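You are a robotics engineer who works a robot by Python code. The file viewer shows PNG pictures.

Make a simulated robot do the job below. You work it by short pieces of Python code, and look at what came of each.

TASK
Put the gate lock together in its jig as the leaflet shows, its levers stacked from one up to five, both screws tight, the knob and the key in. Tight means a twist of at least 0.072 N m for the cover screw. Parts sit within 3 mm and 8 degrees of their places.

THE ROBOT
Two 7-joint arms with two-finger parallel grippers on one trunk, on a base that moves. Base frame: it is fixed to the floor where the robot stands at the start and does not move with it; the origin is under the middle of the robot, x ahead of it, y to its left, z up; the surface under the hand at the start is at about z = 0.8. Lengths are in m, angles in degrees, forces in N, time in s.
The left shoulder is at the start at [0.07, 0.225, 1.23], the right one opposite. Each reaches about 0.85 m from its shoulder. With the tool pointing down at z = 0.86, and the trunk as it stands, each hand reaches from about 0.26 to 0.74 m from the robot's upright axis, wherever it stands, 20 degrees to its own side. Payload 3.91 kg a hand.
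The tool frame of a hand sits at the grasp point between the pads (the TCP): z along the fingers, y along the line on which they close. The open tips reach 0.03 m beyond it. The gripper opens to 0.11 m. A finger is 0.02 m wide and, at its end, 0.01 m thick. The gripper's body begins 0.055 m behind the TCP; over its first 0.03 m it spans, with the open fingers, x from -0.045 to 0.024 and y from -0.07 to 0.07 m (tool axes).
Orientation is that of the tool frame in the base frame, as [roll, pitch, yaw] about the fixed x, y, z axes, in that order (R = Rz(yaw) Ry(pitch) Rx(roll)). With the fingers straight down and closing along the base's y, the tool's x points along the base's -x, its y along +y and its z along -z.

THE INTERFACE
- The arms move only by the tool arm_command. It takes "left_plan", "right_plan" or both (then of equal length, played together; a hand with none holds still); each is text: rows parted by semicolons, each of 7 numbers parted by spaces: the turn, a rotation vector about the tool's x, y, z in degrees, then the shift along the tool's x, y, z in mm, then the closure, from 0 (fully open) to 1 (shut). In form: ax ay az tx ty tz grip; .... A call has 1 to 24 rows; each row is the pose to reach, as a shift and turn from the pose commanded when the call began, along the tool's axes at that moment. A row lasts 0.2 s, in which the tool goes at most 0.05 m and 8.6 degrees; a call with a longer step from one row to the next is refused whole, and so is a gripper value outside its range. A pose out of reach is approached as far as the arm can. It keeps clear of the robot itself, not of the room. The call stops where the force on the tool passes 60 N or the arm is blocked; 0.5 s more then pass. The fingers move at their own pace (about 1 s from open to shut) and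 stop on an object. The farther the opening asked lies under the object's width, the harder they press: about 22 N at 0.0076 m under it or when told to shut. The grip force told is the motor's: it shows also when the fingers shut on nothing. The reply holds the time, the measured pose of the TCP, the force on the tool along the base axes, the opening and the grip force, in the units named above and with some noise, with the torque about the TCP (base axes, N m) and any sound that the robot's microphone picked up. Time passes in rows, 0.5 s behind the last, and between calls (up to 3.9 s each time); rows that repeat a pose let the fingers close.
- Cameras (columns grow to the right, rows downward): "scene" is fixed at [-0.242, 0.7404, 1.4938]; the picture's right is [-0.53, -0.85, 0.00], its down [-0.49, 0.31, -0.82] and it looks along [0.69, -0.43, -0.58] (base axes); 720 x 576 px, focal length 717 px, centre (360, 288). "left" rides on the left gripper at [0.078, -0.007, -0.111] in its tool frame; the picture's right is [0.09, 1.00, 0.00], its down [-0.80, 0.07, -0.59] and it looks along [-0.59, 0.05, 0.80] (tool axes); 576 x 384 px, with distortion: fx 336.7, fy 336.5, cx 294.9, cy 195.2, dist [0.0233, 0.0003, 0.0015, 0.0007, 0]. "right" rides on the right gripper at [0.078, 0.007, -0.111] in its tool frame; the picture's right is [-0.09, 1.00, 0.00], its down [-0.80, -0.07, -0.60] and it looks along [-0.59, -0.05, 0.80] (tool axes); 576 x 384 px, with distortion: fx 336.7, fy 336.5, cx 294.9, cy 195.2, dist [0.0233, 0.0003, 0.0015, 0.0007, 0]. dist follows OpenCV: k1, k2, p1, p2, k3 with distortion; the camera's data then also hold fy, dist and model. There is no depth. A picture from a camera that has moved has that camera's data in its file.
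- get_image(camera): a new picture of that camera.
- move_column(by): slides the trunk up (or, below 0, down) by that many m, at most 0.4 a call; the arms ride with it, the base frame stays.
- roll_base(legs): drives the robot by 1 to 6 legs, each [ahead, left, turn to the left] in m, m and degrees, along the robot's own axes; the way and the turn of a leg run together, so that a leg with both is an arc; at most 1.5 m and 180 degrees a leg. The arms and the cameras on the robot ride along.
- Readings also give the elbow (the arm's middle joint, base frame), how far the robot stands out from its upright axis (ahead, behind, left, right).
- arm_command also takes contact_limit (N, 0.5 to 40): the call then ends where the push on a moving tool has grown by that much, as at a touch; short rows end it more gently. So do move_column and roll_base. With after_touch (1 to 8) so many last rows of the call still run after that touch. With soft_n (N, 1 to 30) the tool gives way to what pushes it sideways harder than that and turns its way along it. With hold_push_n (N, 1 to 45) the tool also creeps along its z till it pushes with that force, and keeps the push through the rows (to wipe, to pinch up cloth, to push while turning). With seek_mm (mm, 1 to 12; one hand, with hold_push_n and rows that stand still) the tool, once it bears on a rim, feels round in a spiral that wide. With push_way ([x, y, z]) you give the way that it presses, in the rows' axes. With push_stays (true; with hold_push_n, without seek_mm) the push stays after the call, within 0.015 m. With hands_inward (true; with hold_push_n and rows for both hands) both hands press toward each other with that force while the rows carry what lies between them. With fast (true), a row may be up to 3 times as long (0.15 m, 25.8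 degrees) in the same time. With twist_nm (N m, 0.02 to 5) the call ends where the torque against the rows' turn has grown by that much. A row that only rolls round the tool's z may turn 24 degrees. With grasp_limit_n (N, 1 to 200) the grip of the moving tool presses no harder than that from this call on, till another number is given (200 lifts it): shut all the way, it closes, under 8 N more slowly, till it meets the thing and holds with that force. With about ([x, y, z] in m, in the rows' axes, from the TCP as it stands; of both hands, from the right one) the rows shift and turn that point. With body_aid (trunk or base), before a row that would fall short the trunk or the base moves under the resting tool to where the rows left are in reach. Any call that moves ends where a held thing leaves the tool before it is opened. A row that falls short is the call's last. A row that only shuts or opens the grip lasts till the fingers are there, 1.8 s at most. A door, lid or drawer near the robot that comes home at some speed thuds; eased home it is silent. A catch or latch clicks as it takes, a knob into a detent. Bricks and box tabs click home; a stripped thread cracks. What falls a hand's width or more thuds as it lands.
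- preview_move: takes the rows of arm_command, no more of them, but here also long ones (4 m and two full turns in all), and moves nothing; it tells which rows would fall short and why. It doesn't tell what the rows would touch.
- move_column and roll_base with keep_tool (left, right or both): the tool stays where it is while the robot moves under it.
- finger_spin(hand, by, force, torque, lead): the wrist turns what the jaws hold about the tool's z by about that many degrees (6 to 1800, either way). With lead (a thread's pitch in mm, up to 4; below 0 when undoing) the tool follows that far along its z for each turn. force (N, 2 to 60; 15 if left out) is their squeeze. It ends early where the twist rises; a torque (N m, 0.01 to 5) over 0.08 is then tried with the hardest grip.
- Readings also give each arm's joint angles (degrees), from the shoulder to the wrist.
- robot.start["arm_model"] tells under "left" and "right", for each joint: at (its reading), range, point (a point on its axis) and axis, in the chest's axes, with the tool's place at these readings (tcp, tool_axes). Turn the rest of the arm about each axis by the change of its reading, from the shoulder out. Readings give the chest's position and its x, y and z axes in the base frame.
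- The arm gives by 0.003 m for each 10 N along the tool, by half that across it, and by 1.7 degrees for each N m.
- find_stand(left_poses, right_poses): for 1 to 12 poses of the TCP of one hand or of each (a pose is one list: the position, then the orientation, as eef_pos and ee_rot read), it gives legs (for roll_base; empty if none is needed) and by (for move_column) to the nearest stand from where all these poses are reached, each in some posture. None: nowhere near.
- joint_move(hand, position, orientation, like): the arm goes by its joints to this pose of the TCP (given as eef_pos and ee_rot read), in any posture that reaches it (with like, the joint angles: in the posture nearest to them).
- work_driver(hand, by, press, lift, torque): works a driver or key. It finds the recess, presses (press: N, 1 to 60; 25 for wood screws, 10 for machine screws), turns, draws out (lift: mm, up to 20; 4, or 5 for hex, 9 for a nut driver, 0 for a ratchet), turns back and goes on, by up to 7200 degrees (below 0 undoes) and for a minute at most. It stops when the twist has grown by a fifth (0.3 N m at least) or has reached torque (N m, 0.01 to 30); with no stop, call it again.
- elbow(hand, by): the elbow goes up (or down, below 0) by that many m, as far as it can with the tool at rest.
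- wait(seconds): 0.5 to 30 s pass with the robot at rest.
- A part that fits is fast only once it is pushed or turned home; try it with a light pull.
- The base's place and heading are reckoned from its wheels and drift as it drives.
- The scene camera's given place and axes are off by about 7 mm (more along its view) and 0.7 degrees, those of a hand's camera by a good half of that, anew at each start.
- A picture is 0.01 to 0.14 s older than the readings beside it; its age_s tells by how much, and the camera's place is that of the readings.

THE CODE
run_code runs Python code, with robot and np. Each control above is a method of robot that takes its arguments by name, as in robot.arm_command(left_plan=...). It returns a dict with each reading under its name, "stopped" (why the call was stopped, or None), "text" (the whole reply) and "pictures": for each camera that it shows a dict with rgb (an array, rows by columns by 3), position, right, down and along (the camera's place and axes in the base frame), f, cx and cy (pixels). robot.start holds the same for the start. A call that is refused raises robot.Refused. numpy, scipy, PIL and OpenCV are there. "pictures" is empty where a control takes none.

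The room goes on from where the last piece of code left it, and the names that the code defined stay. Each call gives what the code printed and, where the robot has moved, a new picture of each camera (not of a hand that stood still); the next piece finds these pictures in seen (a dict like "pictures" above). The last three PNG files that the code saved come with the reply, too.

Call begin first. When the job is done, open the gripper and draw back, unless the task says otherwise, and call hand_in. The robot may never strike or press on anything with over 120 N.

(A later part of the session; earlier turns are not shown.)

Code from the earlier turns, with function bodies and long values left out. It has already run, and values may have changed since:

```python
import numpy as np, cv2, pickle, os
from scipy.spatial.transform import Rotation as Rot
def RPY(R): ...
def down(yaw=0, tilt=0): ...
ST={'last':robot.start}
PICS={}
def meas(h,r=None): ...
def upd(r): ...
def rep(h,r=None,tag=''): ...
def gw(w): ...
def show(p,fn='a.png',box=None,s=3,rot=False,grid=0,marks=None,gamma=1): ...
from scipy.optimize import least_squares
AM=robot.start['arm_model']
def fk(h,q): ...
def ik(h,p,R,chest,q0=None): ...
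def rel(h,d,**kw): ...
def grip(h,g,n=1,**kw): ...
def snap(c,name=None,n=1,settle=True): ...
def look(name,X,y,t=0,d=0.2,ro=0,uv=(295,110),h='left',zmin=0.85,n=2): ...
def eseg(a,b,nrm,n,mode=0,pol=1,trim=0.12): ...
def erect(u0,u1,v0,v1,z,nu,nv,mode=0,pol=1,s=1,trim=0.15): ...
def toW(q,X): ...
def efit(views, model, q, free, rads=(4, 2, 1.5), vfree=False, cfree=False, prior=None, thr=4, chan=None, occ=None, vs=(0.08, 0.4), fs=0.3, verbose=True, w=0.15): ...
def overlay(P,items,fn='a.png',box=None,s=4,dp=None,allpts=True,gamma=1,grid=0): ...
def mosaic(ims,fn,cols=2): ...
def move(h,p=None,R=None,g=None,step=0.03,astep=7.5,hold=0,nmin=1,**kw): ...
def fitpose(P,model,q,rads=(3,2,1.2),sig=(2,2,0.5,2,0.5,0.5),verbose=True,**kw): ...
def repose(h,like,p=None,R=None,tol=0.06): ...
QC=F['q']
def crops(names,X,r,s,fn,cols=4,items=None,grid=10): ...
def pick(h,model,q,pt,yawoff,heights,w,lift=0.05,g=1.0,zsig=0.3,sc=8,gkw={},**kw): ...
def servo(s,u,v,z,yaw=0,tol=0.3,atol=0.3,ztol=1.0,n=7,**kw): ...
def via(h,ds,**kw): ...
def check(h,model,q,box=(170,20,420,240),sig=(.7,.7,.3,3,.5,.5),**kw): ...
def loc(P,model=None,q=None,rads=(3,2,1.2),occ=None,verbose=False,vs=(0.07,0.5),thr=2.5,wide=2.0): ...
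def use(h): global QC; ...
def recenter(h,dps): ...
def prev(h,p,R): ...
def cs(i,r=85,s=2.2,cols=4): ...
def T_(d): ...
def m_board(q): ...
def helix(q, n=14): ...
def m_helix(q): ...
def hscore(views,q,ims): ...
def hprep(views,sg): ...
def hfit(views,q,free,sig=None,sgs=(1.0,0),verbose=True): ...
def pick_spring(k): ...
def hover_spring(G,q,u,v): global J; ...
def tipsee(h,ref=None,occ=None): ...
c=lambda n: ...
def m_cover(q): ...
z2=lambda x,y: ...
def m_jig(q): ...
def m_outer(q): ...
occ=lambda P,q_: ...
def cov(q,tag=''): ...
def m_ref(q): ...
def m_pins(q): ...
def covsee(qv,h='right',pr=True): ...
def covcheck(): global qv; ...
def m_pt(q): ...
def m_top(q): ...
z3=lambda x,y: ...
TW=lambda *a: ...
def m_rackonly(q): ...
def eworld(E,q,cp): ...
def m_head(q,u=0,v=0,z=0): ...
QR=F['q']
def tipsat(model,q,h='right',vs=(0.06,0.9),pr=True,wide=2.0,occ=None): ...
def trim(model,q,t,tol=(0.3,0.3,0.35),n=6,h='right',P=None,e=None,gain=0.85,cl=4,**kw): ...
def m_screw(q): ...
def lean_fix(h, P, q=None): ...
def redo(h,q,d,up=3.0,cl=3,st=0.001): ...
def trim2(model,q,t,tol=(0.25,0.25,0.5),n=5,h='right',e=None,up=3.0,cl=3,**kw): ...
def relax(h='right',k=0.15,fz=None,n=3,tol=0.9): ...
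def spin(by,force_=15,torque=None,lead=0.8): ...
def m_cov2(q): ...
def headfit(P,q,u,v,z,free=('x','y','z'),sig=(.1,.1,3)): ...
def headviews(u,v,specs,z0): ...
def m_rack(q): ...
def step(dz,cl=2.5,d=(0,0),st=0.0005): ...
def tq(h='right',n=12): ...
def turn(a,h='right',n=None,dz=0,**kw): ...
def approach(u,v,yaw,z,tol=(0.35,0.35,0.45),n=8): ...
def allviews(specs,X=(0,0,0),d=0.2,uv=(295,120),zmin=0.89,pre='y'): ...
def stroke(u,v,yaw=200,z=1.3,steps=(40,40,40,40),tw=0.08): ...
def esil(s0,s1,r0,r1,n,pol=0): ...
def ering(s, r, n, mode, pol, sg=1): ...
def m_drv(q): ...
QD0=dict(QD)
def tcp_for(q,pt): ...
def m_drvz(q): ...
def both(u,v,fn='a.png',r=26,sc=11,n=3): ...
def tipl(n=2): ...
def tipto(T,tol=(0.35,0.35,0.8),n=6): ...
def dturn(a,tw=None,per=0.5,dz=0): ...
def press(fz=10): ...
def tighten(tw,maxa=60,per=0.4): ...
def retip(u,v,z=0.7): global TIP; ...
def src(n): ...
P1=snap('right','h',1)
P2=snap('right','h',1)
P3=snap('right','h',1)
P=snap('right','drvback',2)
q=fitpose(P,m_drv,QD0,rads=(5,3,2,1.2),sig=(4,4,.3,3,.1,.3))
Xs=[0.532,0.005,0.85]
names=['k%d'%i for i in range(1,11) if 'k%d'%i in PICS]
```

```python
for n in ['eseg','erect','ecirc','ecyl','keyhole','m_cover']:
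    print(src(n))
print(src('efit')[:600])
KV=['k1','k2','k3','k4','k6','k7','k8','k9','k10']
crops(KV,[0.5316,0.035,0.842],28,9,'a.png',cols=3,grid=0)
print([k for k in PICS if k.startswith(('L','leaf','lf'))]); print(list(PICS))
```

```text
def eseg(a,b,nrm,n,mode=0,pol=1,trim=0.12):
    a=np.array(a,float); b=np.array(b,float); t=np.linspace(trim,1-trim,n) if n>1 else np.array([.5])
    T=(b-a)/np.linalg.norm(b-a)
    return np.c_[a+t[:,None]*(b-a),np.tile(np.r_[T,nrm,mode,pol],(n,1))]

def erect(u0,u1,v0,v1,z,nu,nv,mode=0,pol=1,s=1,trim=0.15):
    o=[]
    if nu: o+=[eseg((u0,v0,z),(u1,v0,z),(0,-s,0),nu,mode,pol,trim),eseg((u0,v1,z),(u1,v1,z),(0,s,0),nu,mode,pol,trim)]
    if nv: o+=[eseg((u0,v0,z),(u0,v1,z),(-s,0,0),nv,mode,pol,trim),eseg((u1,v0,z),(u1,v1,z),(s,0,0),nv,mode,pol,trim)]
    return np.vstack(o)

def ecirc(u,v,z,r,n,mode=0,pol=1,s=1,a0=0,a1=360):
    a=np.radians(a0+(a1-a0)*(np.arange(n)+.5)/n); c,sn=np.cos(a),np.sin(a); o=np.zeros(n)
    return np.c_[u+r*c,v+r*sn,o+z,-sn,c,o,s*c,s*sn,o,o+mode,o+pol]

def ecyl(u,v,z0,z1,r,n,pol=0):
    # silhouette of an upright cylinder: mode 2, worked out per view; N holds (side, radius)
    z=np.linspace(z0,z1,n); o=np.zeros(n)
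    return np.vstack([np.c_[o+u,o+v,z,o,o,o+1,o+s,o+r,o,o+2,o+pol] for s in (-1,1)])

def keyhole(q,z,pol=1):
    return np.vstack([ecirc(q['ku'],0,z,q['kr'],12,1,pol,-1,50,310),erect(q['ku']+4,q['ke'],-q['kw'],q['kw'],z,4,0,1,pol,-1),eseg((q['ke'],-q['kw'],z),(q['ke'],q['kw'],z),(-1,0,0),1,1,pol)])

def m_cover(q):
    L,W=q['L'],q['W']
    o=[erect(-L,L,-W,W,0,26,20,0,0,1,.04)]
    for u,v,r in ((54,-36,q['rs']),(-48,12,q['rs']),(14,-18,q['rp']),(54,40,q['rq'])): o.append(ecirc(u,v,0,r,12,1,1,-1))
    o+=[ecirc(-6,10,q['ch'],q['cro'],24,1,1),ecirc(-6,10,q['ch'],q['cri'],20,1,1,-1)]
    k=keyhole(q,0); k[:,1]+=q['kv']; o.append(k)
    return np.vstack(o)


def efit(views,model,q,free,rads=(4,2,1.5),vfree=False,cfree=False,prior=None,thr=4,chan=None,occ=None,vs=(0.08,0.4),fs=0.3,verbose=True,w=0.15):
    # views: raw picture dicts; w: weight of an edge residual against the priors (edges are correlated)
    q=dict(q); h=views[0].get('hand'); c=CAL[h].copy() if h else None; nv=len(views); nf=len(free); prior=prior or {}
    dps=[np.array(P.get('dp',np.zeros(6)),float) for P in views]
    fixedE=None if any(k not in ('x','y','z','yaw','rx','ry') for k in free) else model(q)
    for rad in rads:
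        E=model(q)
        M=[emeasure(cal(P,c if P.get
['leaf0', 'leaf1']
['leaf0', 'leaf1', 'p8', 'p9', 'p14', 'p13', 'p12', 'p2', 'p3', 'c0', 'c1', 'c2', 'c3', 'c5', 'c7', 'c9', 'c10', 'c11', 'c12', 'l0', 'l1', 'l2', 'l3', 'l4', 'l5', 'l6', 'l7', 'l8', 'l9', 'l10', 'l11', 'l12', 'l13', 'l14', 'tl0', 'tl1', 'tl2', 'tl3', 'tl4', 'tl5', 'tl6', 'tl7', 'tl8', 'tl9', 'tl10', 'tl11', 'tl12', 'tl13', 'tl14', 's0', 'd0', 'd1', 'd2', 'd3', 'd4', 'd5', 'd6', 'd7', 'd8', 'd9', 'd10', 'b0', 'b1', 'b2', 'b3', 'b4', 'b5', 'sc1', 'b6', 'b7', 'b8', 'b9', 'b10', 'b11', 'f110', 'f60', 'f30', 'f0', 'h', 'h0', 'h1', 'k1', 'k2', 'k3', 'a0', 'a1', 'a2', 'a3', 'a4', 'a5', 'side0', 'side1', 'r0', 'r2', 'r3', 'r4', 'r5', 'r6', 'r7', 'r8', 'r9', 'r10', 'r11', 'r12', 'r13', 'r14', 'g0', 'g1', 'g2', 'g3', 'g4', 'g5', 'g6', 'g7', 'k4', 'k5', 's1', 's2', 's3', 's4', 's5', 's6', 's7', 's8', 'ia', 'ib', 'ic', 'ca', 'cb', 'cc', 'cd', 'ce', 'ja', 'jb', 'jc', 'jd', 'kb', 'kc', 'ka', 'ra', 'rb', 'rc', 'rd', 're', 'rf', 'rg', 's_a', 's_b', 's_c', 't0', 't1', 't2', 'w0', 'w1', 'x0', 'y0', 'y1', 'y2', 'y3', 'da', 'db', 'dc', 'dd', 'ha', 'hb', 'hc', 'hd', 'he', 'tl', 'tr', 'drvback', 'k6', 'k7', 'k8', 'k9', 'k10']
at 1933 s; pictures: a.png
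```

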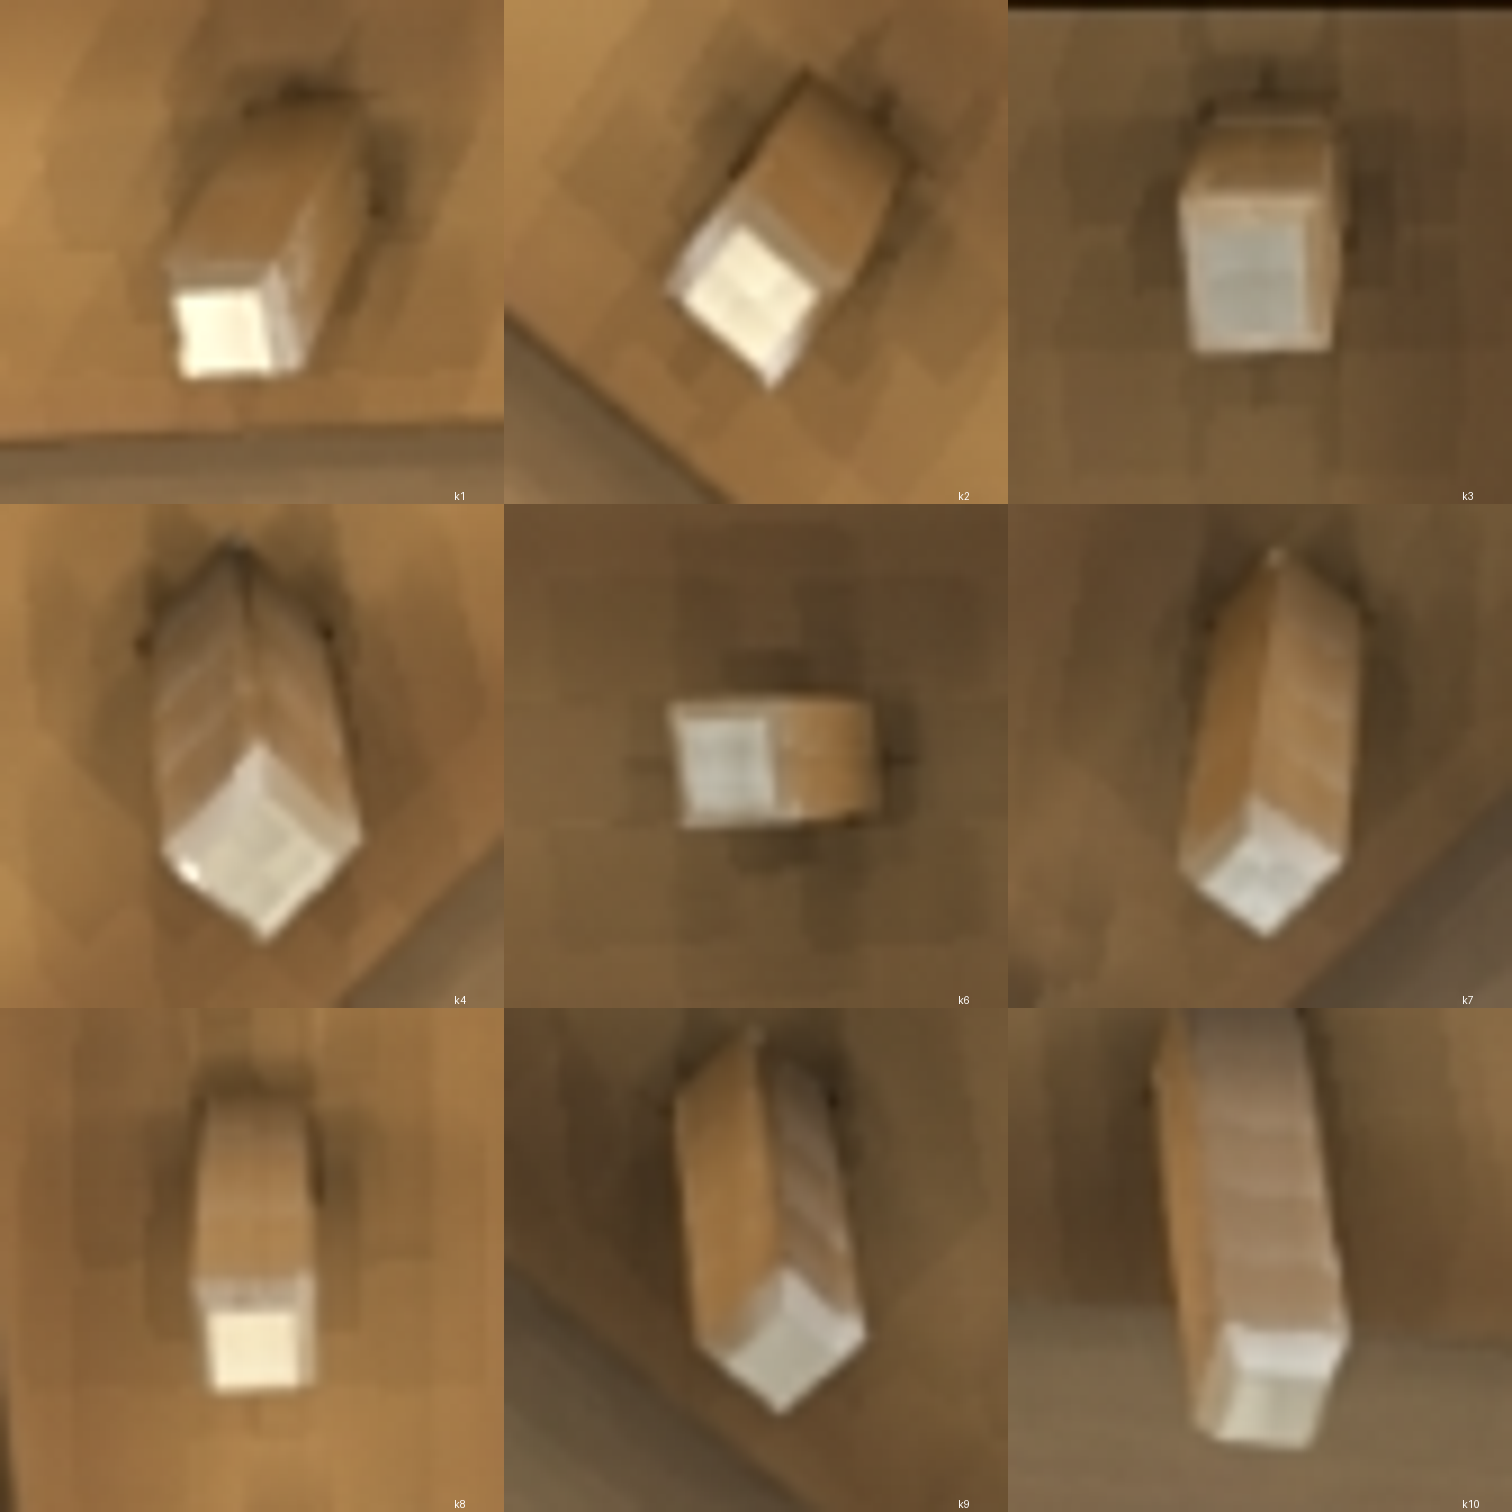

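```python
US=[]
def m_spin(q):
    a,b,c=q['a'],q['b'],q['c']
    o=[erect(-a,a,-a,a,0,4,4,0,1,1,.2),erect(-b,b,-b,b,-c,4,4,3,0,1,.15)]
    for su in (-1,1):
        for sv in (-1,1): o.append(eseg((su*b,sv*b,-c-1),(su*b,sv*b,-q['len']),(su*.707,sv*.707,0),8,1,0,.05))
    return np.vstack(o)
V=[PICS[n] for n in KV]
for P in V:
    F=loc(P,model=m_rack,q=QR,vs=(0.06,0.6)); print(len(F['res']),P['dp'].round(2))
qs=dict(x=531.6,y=35.,z=856.,yaw=-2.2,rx=0.,ry=0.,a=3.,b=4.,c=2.5,len=30.)
F=efit(V,m_spin,qs,['x','y','z','yaw'],(3,2,1.2),True,thr=2.5,vs=(0.06,0.6)); 
for P,d in zip(V,F['dps']): P['dp']=d
F=efit(V,m_spin,F['q'],['x','y','z','yaw','a','b','c','rx','ry'],(1.5,1.2),True,thr=2.5,vs=(0.06,0.6)); QSP=F['q']
for P,d in zip(V,F['dps']): P['dp']=d
crops(KV,[0.5316,0.035,0.842],28,9,'a.png',cols=3,items=[(m_spin,QSP)])
mosaic([show(PICS[n],None,None,1.6) for n in ('p12','p13','p14')],'b.png',2)
```

```text
53 [-0.    0.03  0.02 -0.56 -0.18  0.12]
24 [ 0.    0.06  0.   -1.29  0.05  0.45]
43 [-0.   -0.01 -0.    0.18 -0.01  0.02]
20 [-0.   -0.01  0.    0.17 -0.01  0.06]
93 [-0.    0.02  0.06 -0.45 -0.03  0.06]
42 [ 0.01 -0.01 -0.    0.25  0.07  0.06]
83 [ 0.01  0.02  0.03 -0.64  0.05  0.1 ]
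33 [ 0.02 -0.04 -0.01  0.73  0.26  0.57]
45 [ 0.    0.02  0.01 -0.33  0.26 -0.34]
n 352 med 0.14 inl 0.88 x=531.78(0.23) y=34.73(0.24) z=854.66(0.49) yaw=-2.21(0.52) 
n 357 med 0.14 inl 0.89 x=531.77(0.23) y=34.73(0.24) z=854.81(0.57) yaw=-2.28(0.53) a=2.93(0.10) b=4.00(0.03) c=2.58(0.32) rx=0.09(0.26) ry=-0.12(0.26)
at 1933 s; pictures: a.png, b.png
```

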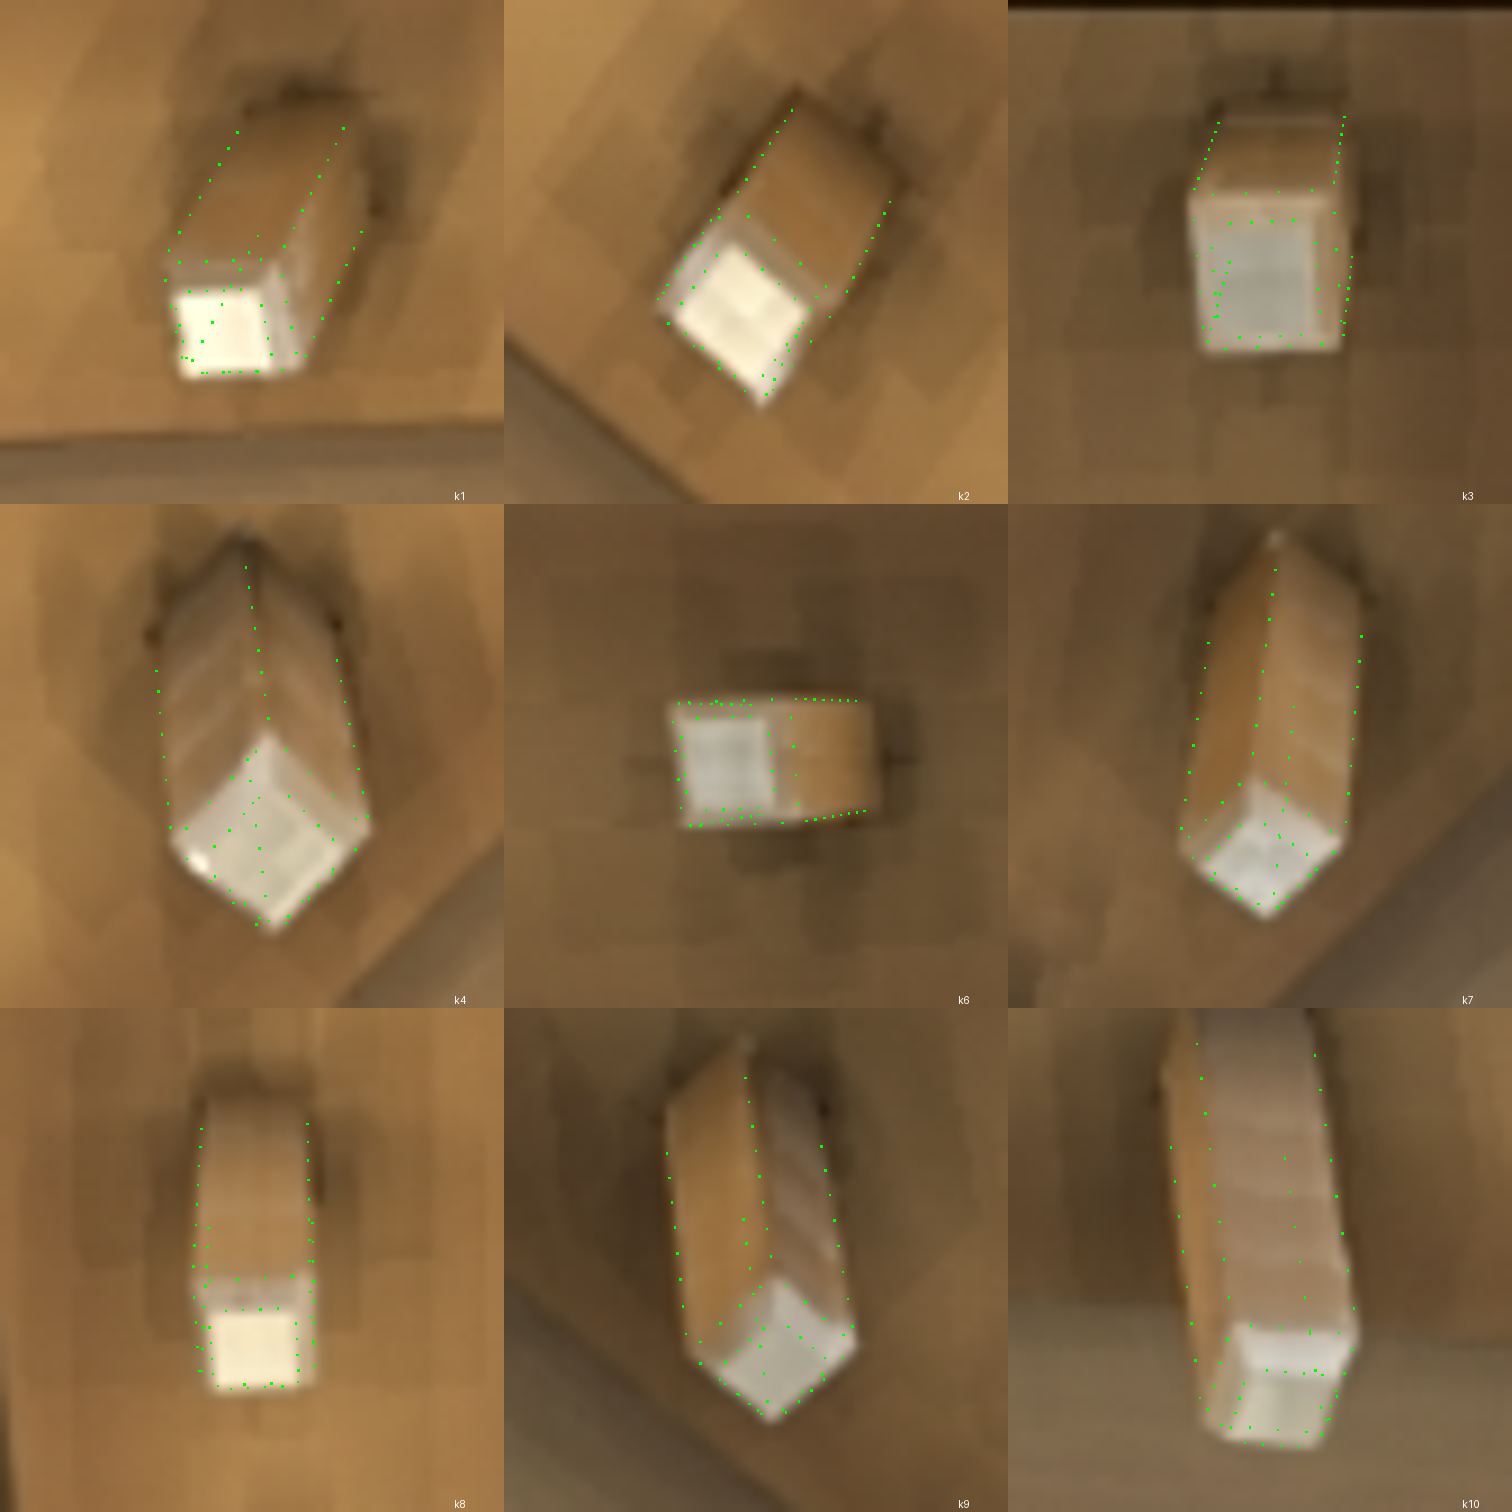

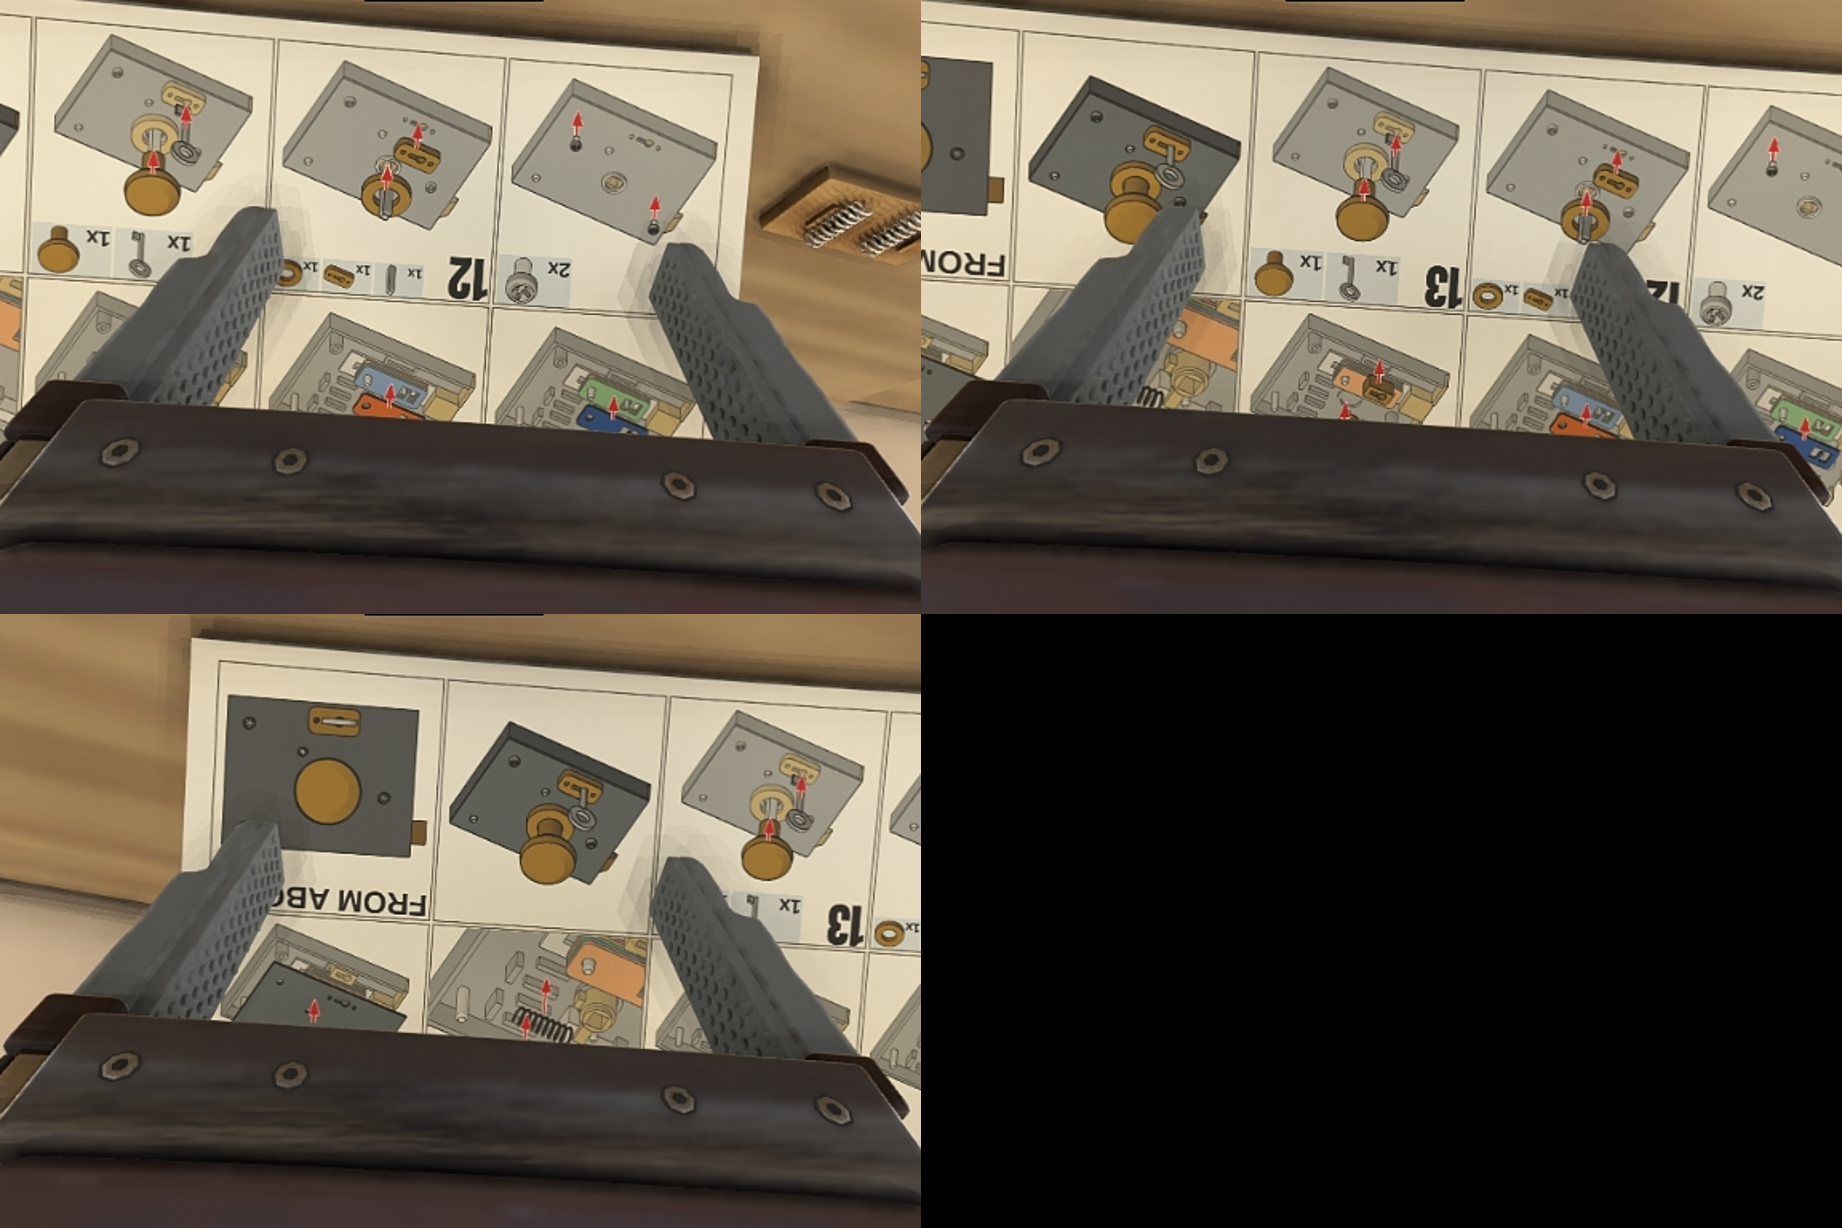

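```python
use('right')
move('right',[0.48,0.10,0.97],down(90))
Xc=toW(QC,[-8,-14,0])
CV=[]
for i,(y,t) in enumerate([(90,0),(45,0),(90,22),(135,0),(180,0),(180,22),(225,0),(270,0),(270,22),(315,0)]):
    n='m%d'%i
    if look(n,Xc,y,t,0.165,h='right',zmin=0.86,n=3,uv=(290,100)) is not None: CV.append(n)
crops(CV,Xc,95,2.4,'a.png',cols=4,grid=0)
```

```text
m0 right hand would fall short: row 1, 2, 3 (row 1: joint 1, 2 at its end (1 is at the shoulder); short by 0.092 m and 0.0 degrees; another posture of the arm reaches the last pose; with body_aid the robot looks for a place from which the rows are in reach)
m1 right hand would fall short: row 1, 2, 3 (row 1: joint 1, 2 at its end (1 is at the shoulder); short by 0.089 m and 16.0 degrees; another posture of the arm reaches the last pose; with body_aid the robot looks for a place from which the rows are in reach)
m2 right hand would fall short: row 1, 2, 3 (row 1: joint 1, 2 at its end (1 is at the shoulder); short by 0.096 m and 8.0 degrees; no clear posture reaches the last pose from here; it does with the base 0.0 m ahead and 0.1 to the left; it does with the tool turned by [11.0, 10.0, -4.0] degrees about the base axes; with body_aid the robot looks for a place from which the rows are in reach)
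m3 right hand would fall short: row 1, 2, 3 (row 1: joint 1, 2 at its end (1 is at the shoulder); short by 0.092 m and 14.0 degrees; another posture of the arm reaches the last pose; with body_aid the robot looks for a place from which the rows are in reach)
m4 right hand would fall short: row 1, 2, 3 (row 1: joint 1, 2 at its end (1 is at the shoulder); short by 0.088 m and 29.0 degrees; another posture of the arm reaches the last pose; with body_aid the robot looks for a place from which the rows are in reach)
m5 right hand would fall short: row 1, 2, 3 (row 1: joint 1, 2 at its end (1 is at the shoulder); short by 0.09 m and 31.0 degrees; another posture of the arm reaches the last pose; with body_aid the robot looks for a place from which the rows are in reach)
m6 right hand would fall short: row 1, 2, 3 (row 1: joint 1, 2 at its end (1 is at the shoulder); short by 0.083 m and 44.0 degrees; another posture of the arm reaches the last pose; with body_aid the robot looks for a place from which the rows are in reach)
m7 right hand would fall short: row 1, 2 (row 1: joint 1, 2 at its end (1 is at the shoulder); short by 0.08 m and 60.0 degrees; another posture of the arm reaches the last pose; with body_aid the robot looks for a place from which the rows are in reach)
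m8 right hand would fall short: row 1, 2 (row 1: joint 1, 2 at its end (1 is at the shoulder); short by 0.057 m and 46.0 degrees; another posture of the arm reaches the last pose; with body_aid the robot looks for a place from which the rows are in reach)
m9 right hand would fall short: row 1, 2 (row 1: joint 1, 2 at its end (1 is at the shoulder); short by 0.06 m and 56.0 degrees; another posture of the arm reaches the last pose; with body_aid the robot looks for a place from which the rows are in reach)
Traceback (most recent call last):
  File "code212", line 8, in <module>
    crops(CV,Xc,95,2.4,'a.png',cols=4,grid=0)
    ~~~~~^^^^^^^^^^^^^^^^^^^^^^^^^^^^^^^^^^^^
  File "code61", line 10, in crops
    mosaic(ims,fn,cols)
    ~~~~~~^^^^^^^^^^^^^
ValueError: max() iterable argument is empty
at 1936 s; pictures: scene, right
```

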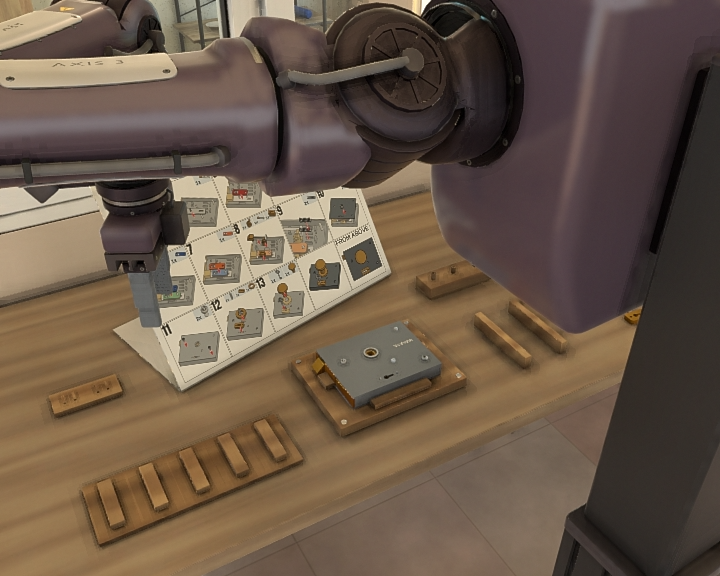

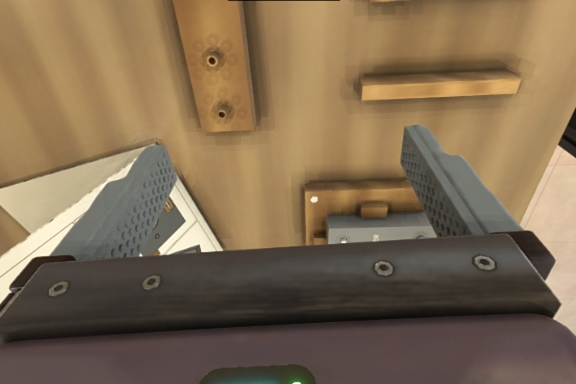

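```python
print(ST['last']['right_joint angles'],ST['last']['right_elbow'],ST['last']['chest position'])
for n in ['ia','ca','cb','ja','ka','ra','rb','s_a','t0','w0','x0','y0','y1','da','ha']:
    P=PICS[n]; print(n,P.get('hand'),P.get('q'),P['tool'][0] if 'tool' in P else '',RPY(P['tool'][1]).round() if 'tool' in P else '')
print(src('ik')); print([ (j['range']) for j in robot.start['arm_model']['right']['joints']] if 'joints' in robot.start['arm_model']['right'] else robot.start['arm_model']['right'])
```

```text
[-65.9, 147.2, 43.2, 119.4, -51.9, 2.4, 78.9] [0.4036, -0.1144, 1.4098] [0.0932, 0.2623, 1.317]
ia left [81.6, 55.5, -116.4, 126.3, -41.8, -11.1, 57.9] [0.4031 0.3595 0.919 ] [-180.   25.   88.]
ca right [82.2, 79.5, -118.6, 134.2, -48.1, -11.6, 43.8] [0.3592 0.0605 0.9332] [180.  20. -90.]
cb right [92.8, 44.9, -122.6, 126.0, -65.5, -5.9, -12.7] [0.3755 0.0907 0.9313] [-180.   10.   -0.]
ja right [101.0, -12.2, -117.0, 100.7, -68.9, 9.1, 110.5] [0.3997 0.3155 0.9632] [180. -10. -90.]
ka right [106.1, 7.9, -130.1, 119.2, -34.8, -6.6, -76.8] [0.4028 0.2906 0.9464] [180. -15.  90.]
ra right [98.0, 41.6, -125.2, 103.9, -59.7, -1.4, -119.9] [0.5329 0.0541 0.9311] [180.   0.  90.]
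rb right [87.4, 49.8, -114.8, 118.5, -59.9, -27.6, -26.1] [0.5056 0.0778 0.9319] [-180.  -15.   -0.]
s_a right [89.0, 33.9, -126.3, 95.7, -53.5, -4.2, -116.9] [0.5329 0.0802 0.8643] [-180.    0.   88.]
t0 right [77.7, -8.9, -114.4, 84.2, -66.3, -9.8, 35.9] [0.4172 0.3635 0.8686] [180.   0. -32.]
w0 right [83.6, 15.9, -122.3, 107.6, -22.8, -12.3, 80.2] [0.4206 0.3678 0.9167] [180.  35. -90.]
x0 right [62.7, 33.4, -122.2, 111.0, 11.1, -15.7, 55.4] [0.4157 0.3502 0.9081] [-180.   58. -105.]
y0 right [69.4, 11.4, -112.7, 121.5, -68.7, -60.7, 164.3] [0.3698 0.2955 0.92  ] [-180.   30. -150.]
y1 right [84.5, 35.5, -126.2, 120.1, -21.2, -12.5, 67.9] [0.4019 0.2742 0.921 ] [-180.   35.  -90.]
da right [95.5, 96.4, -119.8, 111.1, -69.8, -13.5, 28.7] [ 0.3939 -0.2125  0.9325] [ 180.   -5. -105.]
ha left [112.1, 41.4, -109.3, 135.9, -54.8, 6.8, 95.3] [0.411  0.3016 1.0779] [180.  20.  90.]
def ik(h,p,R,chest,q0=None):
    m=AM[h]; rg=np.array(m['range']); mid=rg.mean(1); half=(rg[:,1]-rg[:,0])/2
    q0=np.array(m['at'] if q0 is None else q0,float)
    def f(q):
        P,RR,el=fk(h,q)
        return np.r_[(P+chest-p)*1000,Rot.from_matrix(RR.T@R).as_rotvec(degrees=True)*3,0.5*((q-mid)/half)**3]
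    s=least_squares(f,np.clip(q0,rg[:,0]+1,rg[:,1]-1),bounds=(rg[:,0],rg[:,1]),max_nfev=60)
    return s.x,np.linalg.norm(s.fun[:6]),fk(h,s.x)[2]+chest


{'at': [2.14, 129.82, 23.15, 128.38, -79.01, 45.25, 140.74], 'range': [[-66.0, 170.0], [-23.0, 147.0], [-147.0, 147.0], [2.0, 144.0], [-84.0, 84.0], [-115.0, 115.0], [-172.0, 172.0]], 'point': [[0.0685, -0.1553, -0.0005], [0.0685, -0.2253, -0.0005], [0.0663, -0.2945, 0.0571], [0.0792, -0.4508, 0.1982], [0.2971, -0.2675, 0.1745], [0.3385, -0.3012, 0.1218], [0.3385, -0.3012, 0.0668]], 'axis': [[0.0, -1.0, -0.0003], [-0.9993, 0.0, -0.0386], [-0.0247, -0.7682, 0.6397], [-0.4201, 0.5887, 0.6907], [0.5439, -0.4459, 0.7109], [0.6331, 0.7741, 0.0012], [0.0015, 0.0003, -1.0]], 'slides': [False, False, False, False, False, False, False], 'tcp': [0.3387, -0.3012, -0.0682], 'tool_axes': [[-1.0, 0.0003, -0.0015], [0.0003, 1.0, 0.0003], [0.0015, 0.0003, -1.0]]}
at 1936 s; pictures: none, as the robot has not moved
```

```python
move('right',[0.42,-0.10,1.08],down(150))
r=ST['last']; print(r['right_joint angles'],r['right_elbow'],r['chest position'])
def swing(h,q1):
    r=ST['last']; ch=np.array(r['chest position']); q0=np.array(r[h+'_joint angles']); pt,R=meas(h)
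    F=[fk(h,q0+(q1-q0)*t) for t in np.linspace(0,1,21)]; ps=np.array([f[0]+ch for f in F]); el=np.array([f[2]+ch for f in F])
    print('  swing',(ps-pt).min(0),(ps-pt).max(0),'elbow',el.min(0),el.max(0))
pt,R=meas('right'); ch=np.array(r['chest position'])
for like in ([20,115,-50,130,-60,0,-40],[60,105,-90,130,-60,0,-60],[95,85,-120,125,-60,0,-60]):
    q1,e,el=ik('right',pt,R,ch,like); print(q1.round(),round(e,2),el); swing('right',q1)
```

```text
[-3.0, 111.5, -3.1, 131.2, -70.7, 12.2, -16.6] [0.1835, -0.2432, 1.4271] [0.0924, 0.2616, 1.3201]
[ -5. 121.  -7. 132. -60.  16. -14.] 0.0 [ 0.1937 -0.2214  1.4712]
  swing [-0.0013 -0.     -0.    ] [0.     0.0008 0.0003] elbow [ 0.1864 -0.2433  1.4274] [ 0.1937 -0.2214  1.4712]
[ -5. 121.  -7. 132. -60.  16. -14.] 0.0 [ 0.1937 -0.2214  1.4712]
  swing [-0.0013 -0.     -0.    ] [0.     0.0008 0.0003] elbow [ 0.1864 -0.2433  1.4274] [ 0.1937 -0.2214  1.4712]
[ -5. 121.  -7. 132. -60.  16. -14.] 0.0 [ 0.1937 -0.2214  1.4712]
  swing [-0.0013 -0.     -0.    ] [0.     0.0008 0.0003] elbow [ 0.1864 -0.2433  1.4274] [ 0.1937 -0.2214  1.4712]
at 1938 s; pictures: scene, right
```

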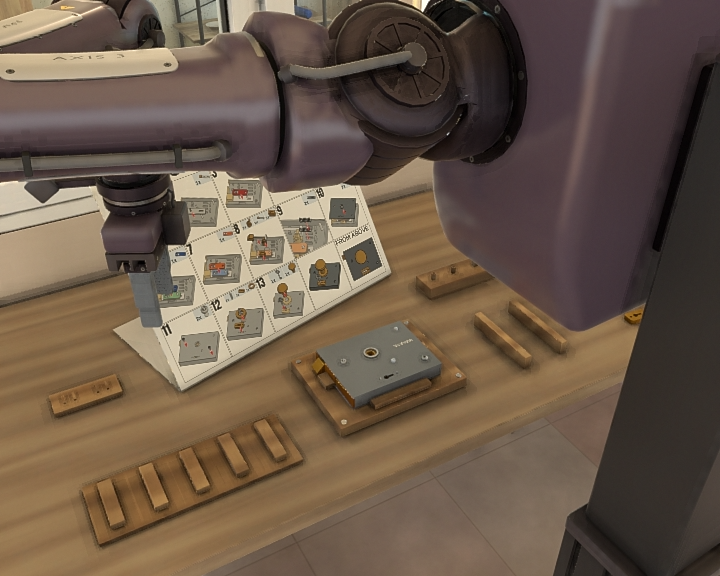

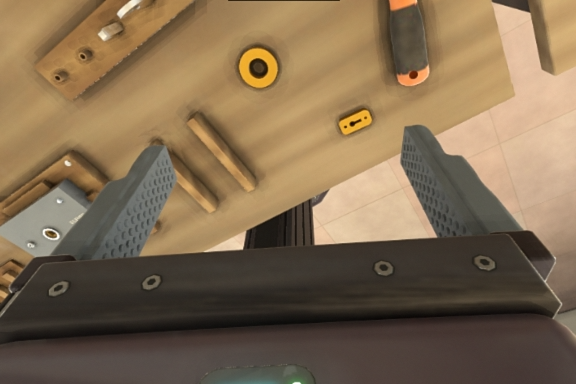

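```python
def ikq1(h,p,R,chest,q0,a):
    m=AM[h]; rg=np.array(m['range'])
    def f(q):
        P,RR,el=fk(h,q); return np.r_[(P+chest-p)*1000,Rot.from_matrix(RR.T@R).as_rotvec(degrees=True)*3,(q[0]-a)]
    s=least_squares(f,np.clip(q0,rg[:,0]+1,rg[:,1]-1),bounds=(rg[:,0],rg[:,1]),max_nfev=80)
    return s.x,np.linalg.norm(s.fun[:6]),fk(h,s.x)[2]+chest
q=np.array(r['right_joint angles']); seq=[]
for a in range(5,100,10):
    q,e,el=ikq1('right',pt,R,ch,q,a); print(a,q.round(),round(e,2),el); seq.append(q)
swing('right',seq[3]); swing('right',seq[-1])
```

```text
5 [  4.  98.  -3. 130. -84.   7. -20.] 3.75 [ 0.178  -0.2608  1.3628]
15 [ 13.  97. -12. 130. -84.   6. -21.] 6.71 [ 0.172  -0.2618  1.3581]
25 [ 23.  97. -21. 131. -84.   6. -21.] 9.29 [ 0.1669 -0.2625  1.3535]
35 [ 32.  97. -31. 131. -84.   5. -22.] 11.6 [ 0.1625 -0.263   1.349 ]
45 [ 42.  96. -40. 131. -84.   5. -22.] 13.74 [ 0.1588 -0.2634  1.3446]
55 [ 52.  96. -50. 131. -84.   4. -23.] 15.79 [ 0.1556 -0.2637  1.3402]
65 [ 61.  96. -59. 131. -84.   4. -23.] 17.82 [ 0.1528 -0.2639  1.3357]
75 [ 70.  96. -68. 131. -84.   3. -24.] 19.89 [ 0.1504 -0.264   1.3311]
85 [ 79.  96. -77. 131. -84.   3. -24.] 22.06 [ 0.1486 -0.2641  1.3263]
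95 [ 88.  96. -86. 131. -84.   2. -25.] 24.37 [ 0.1476 -0.2641  1.3214]
  swing [-0.0062 -0.0104 -0.0016] [-0.0013  0.0008  0.0015] elbow [ 0.1594 -0.263   1.349 ] [ 0.1864 -0.2433  1.4274]
  swing [-0.0137 -0.0272 -0.0105] [-0.0004  0.0008  0.0029] elbow [ 0.1299 -0.2641  1.3214] [ 0.1864 -0.2433  1.4274]
at 1938 s; pictures: none, as the robot has not moved
```

```python
for pt2 in ([0.48,-0.12,1.03],[0.45,-0.15,1.02],[0.52,-0.10,1.05]):
    q1,e,el=ikq1('right',np.array(pt2),R,ch,[95.5,96.4,-119.8,111.1,-69.8,-13.5,-60],85); print(pt2,q1.round(),round(e,2),el); swing('right',q1)
```

```text
[0.48, -0.12, 1.03] [ 87.  82. -92. 113. -84.  -2. -29.] 4.64 [ 0.2226 -0.258   1.3154]
  swing [-0.0013 -0.0343 -0.0513] [0.0575 0.0008 0.0003] elbow [ 0.153  -0.2642  1.3121] [ 0.2226 -0.2433  1.4274]
[0.45, -0.15, 1.02] [ 85.  88. -92. 115. -84.  -3. -34.] 0.0 [ 0.1888 -0.2631  1.3165]
  swing [-0.0015 -0.0523 -0.0575] [0.0276 0.0008 0.0003] elbow [ 0.146  -0.2644  1.3165] [ 0.1888 -0.2433  1.4274]
[0.52, -0.1, 1.05] [ 93.  75. -95. 108. -84.   0. -27.] 10.74 [ 0.2584 -0.2482  1.3225]
  swing [-0.0013 -0.0265 -0.0434] [0.0978 0.0026 0.0003] elbow [ 0.1569 -0.2642  1.307 ] [ 0.2584 -0.2433  1.4274]
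at 1938 s; pictures: none, as the robot has not moved
```

```python
q1,e,el=ikq1('right',np.array([0.45,-0.15,1.01]),R,ch,[95.5,96.4,-119.8,111.1,-69.8,-13.5,-60],95); print(q1.round(),e); swing('right',q1)
repose('right',q1,p=[0.45,-0.15,1.01],R=R); rep('right')
print(prev('right',[0.41,0.31,0.97],down(180)))
```

```text
[  95.   88. -104.  114.  -81.   -3.  -34.] 8.68733661779221e-13
  swing [-0.0031 -0.0523 -0.0675] [0.0276 0.0008 0.0003] elbow [ 0.1429 -0.2644  1.3165] [ 0.1903 -0.2433  1.4274]
posture [52.3, 88.1, -61.0, 114.2, -82.2, -4.4, -34.2] [0.1874, -0.2611, 1.3169] []
 right pos [0.4499, -0.1508, 1.0108] rot [-179.5, 0.1, -30.4] F [1.2, -1.0, 1.5] T [-0.01, 0.08, -0.01] w 0.11 gf 0.0 stop None {}
every row is in reach
at 1942 s; pictures: scene, right
```

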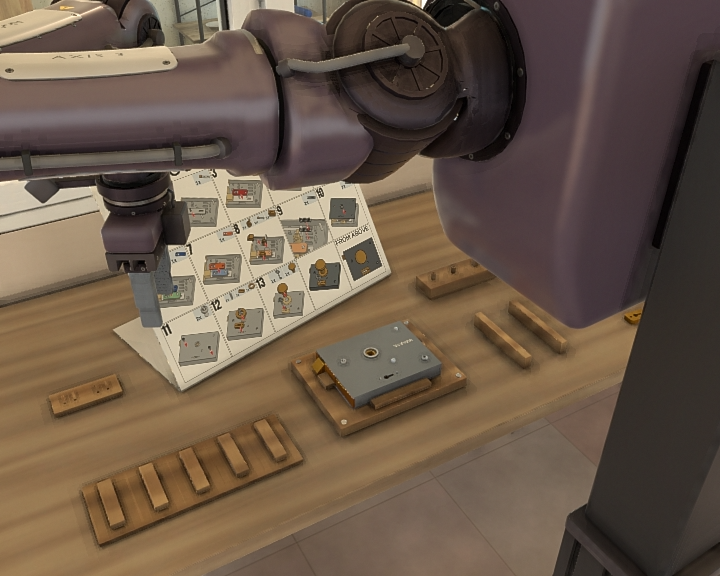

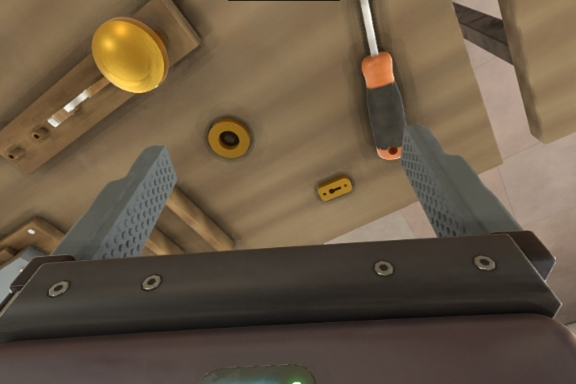

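```python
move('right',[0.42,0.10,0.99],down(150)); move('right',[0.41,0.30,0.96],down(150)); print(ST['last']['right_joint angles'],ST['last']['right_elbow'])
CV=[]
for i,(y,t) in enumerate([(135,0),(90,22),(90,0),(45,0),(180,22),(180,0),(225,0),(270,0),(270,22),(315,0)]):
    n='m%d'%i
    if look(n,Xc,y,t,0.165,h='right',zmin=0.86,n=3,uv=(290,100)) is not None: CV.append(n)
crops(CV,Xc,95,2.4,'a.png',cols=4,grid=0)
```

```text
[89.0, 4.2, -109.2, 106.9, -71.9, -6.4, 41.8] [0.4634, 0.0307, 1.3157]
m0 [0.3746 0.338  0.89  ] [77.7, -4.8, -113.6, 97.0, -68.6, -15.1, 56.2] [0.0935, 0.262, 1.3288]
m1 right hand would fall short: row 1 (row 1: the arm would meet the robot's body; short by 0.01 m and 18.0 degrees; no clear posture reaches the last pose from here; it does with the base 0.0 m ahead and 0.1 to the left; it does with the tool turned by [11.0, 10.0, -4.0] degrees about the base axes; with body_aid the robot looks for a place from which the rows are in reach)
m2 [0.389  0.3443 0.89  ] [74.3, -4.0, -110.2, 92.3, -71.6, -16.3, 96.1] [0.0927, 0.2626, 1.3304]
m3 [0.4037 0.3386 0.89  ] [74.7, -2.8, -109.3, 91.5, -72.1, -15.9, 139.5] [0.0943, 0.2618, 1.3297]
m4 [0.3541 0.3233 0.8916] [81.7, -18.6, -124.9, 105.1, -74.2, -33.9, 37.7] [0.0926, 0.2636, 1.3307]
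m5 [0.3689 0.3233 0.89  ] [82.3, -5.1, -118.5, 100.5, -63.5, -12.7, 14.4] [0.0928, 0.2635, 1.3307]
m6 [0.3752 0.3089 0.89  ] [89.1, -6.6, -124.8, 102.9, -56.5, -8.3, -27.5] [0.0928, 0.2635, 1.3307]
m7 [0.3899 0.3032 0.89  ] [92.2, -6.0, -127.2, 103.5, -52.6, -6.2, -73.5] [0.093, 0.2623, 1.3283]
m8 [0.3899 0.2884 0.8916] [89.1, 16.3, -130.3, 114.7, -29.7, -16.4, -93.7] [0.0927, 0.2627, 1.3249]
m9 [0.4043 0.3095 0.89  ] [92.7, -7.1, -127.0, 100.2, -52.7, -3.8, -119.7] [0.0935, 0.2637, 1.3274]
at 1968 s; pictures: scene, right, a.png
```

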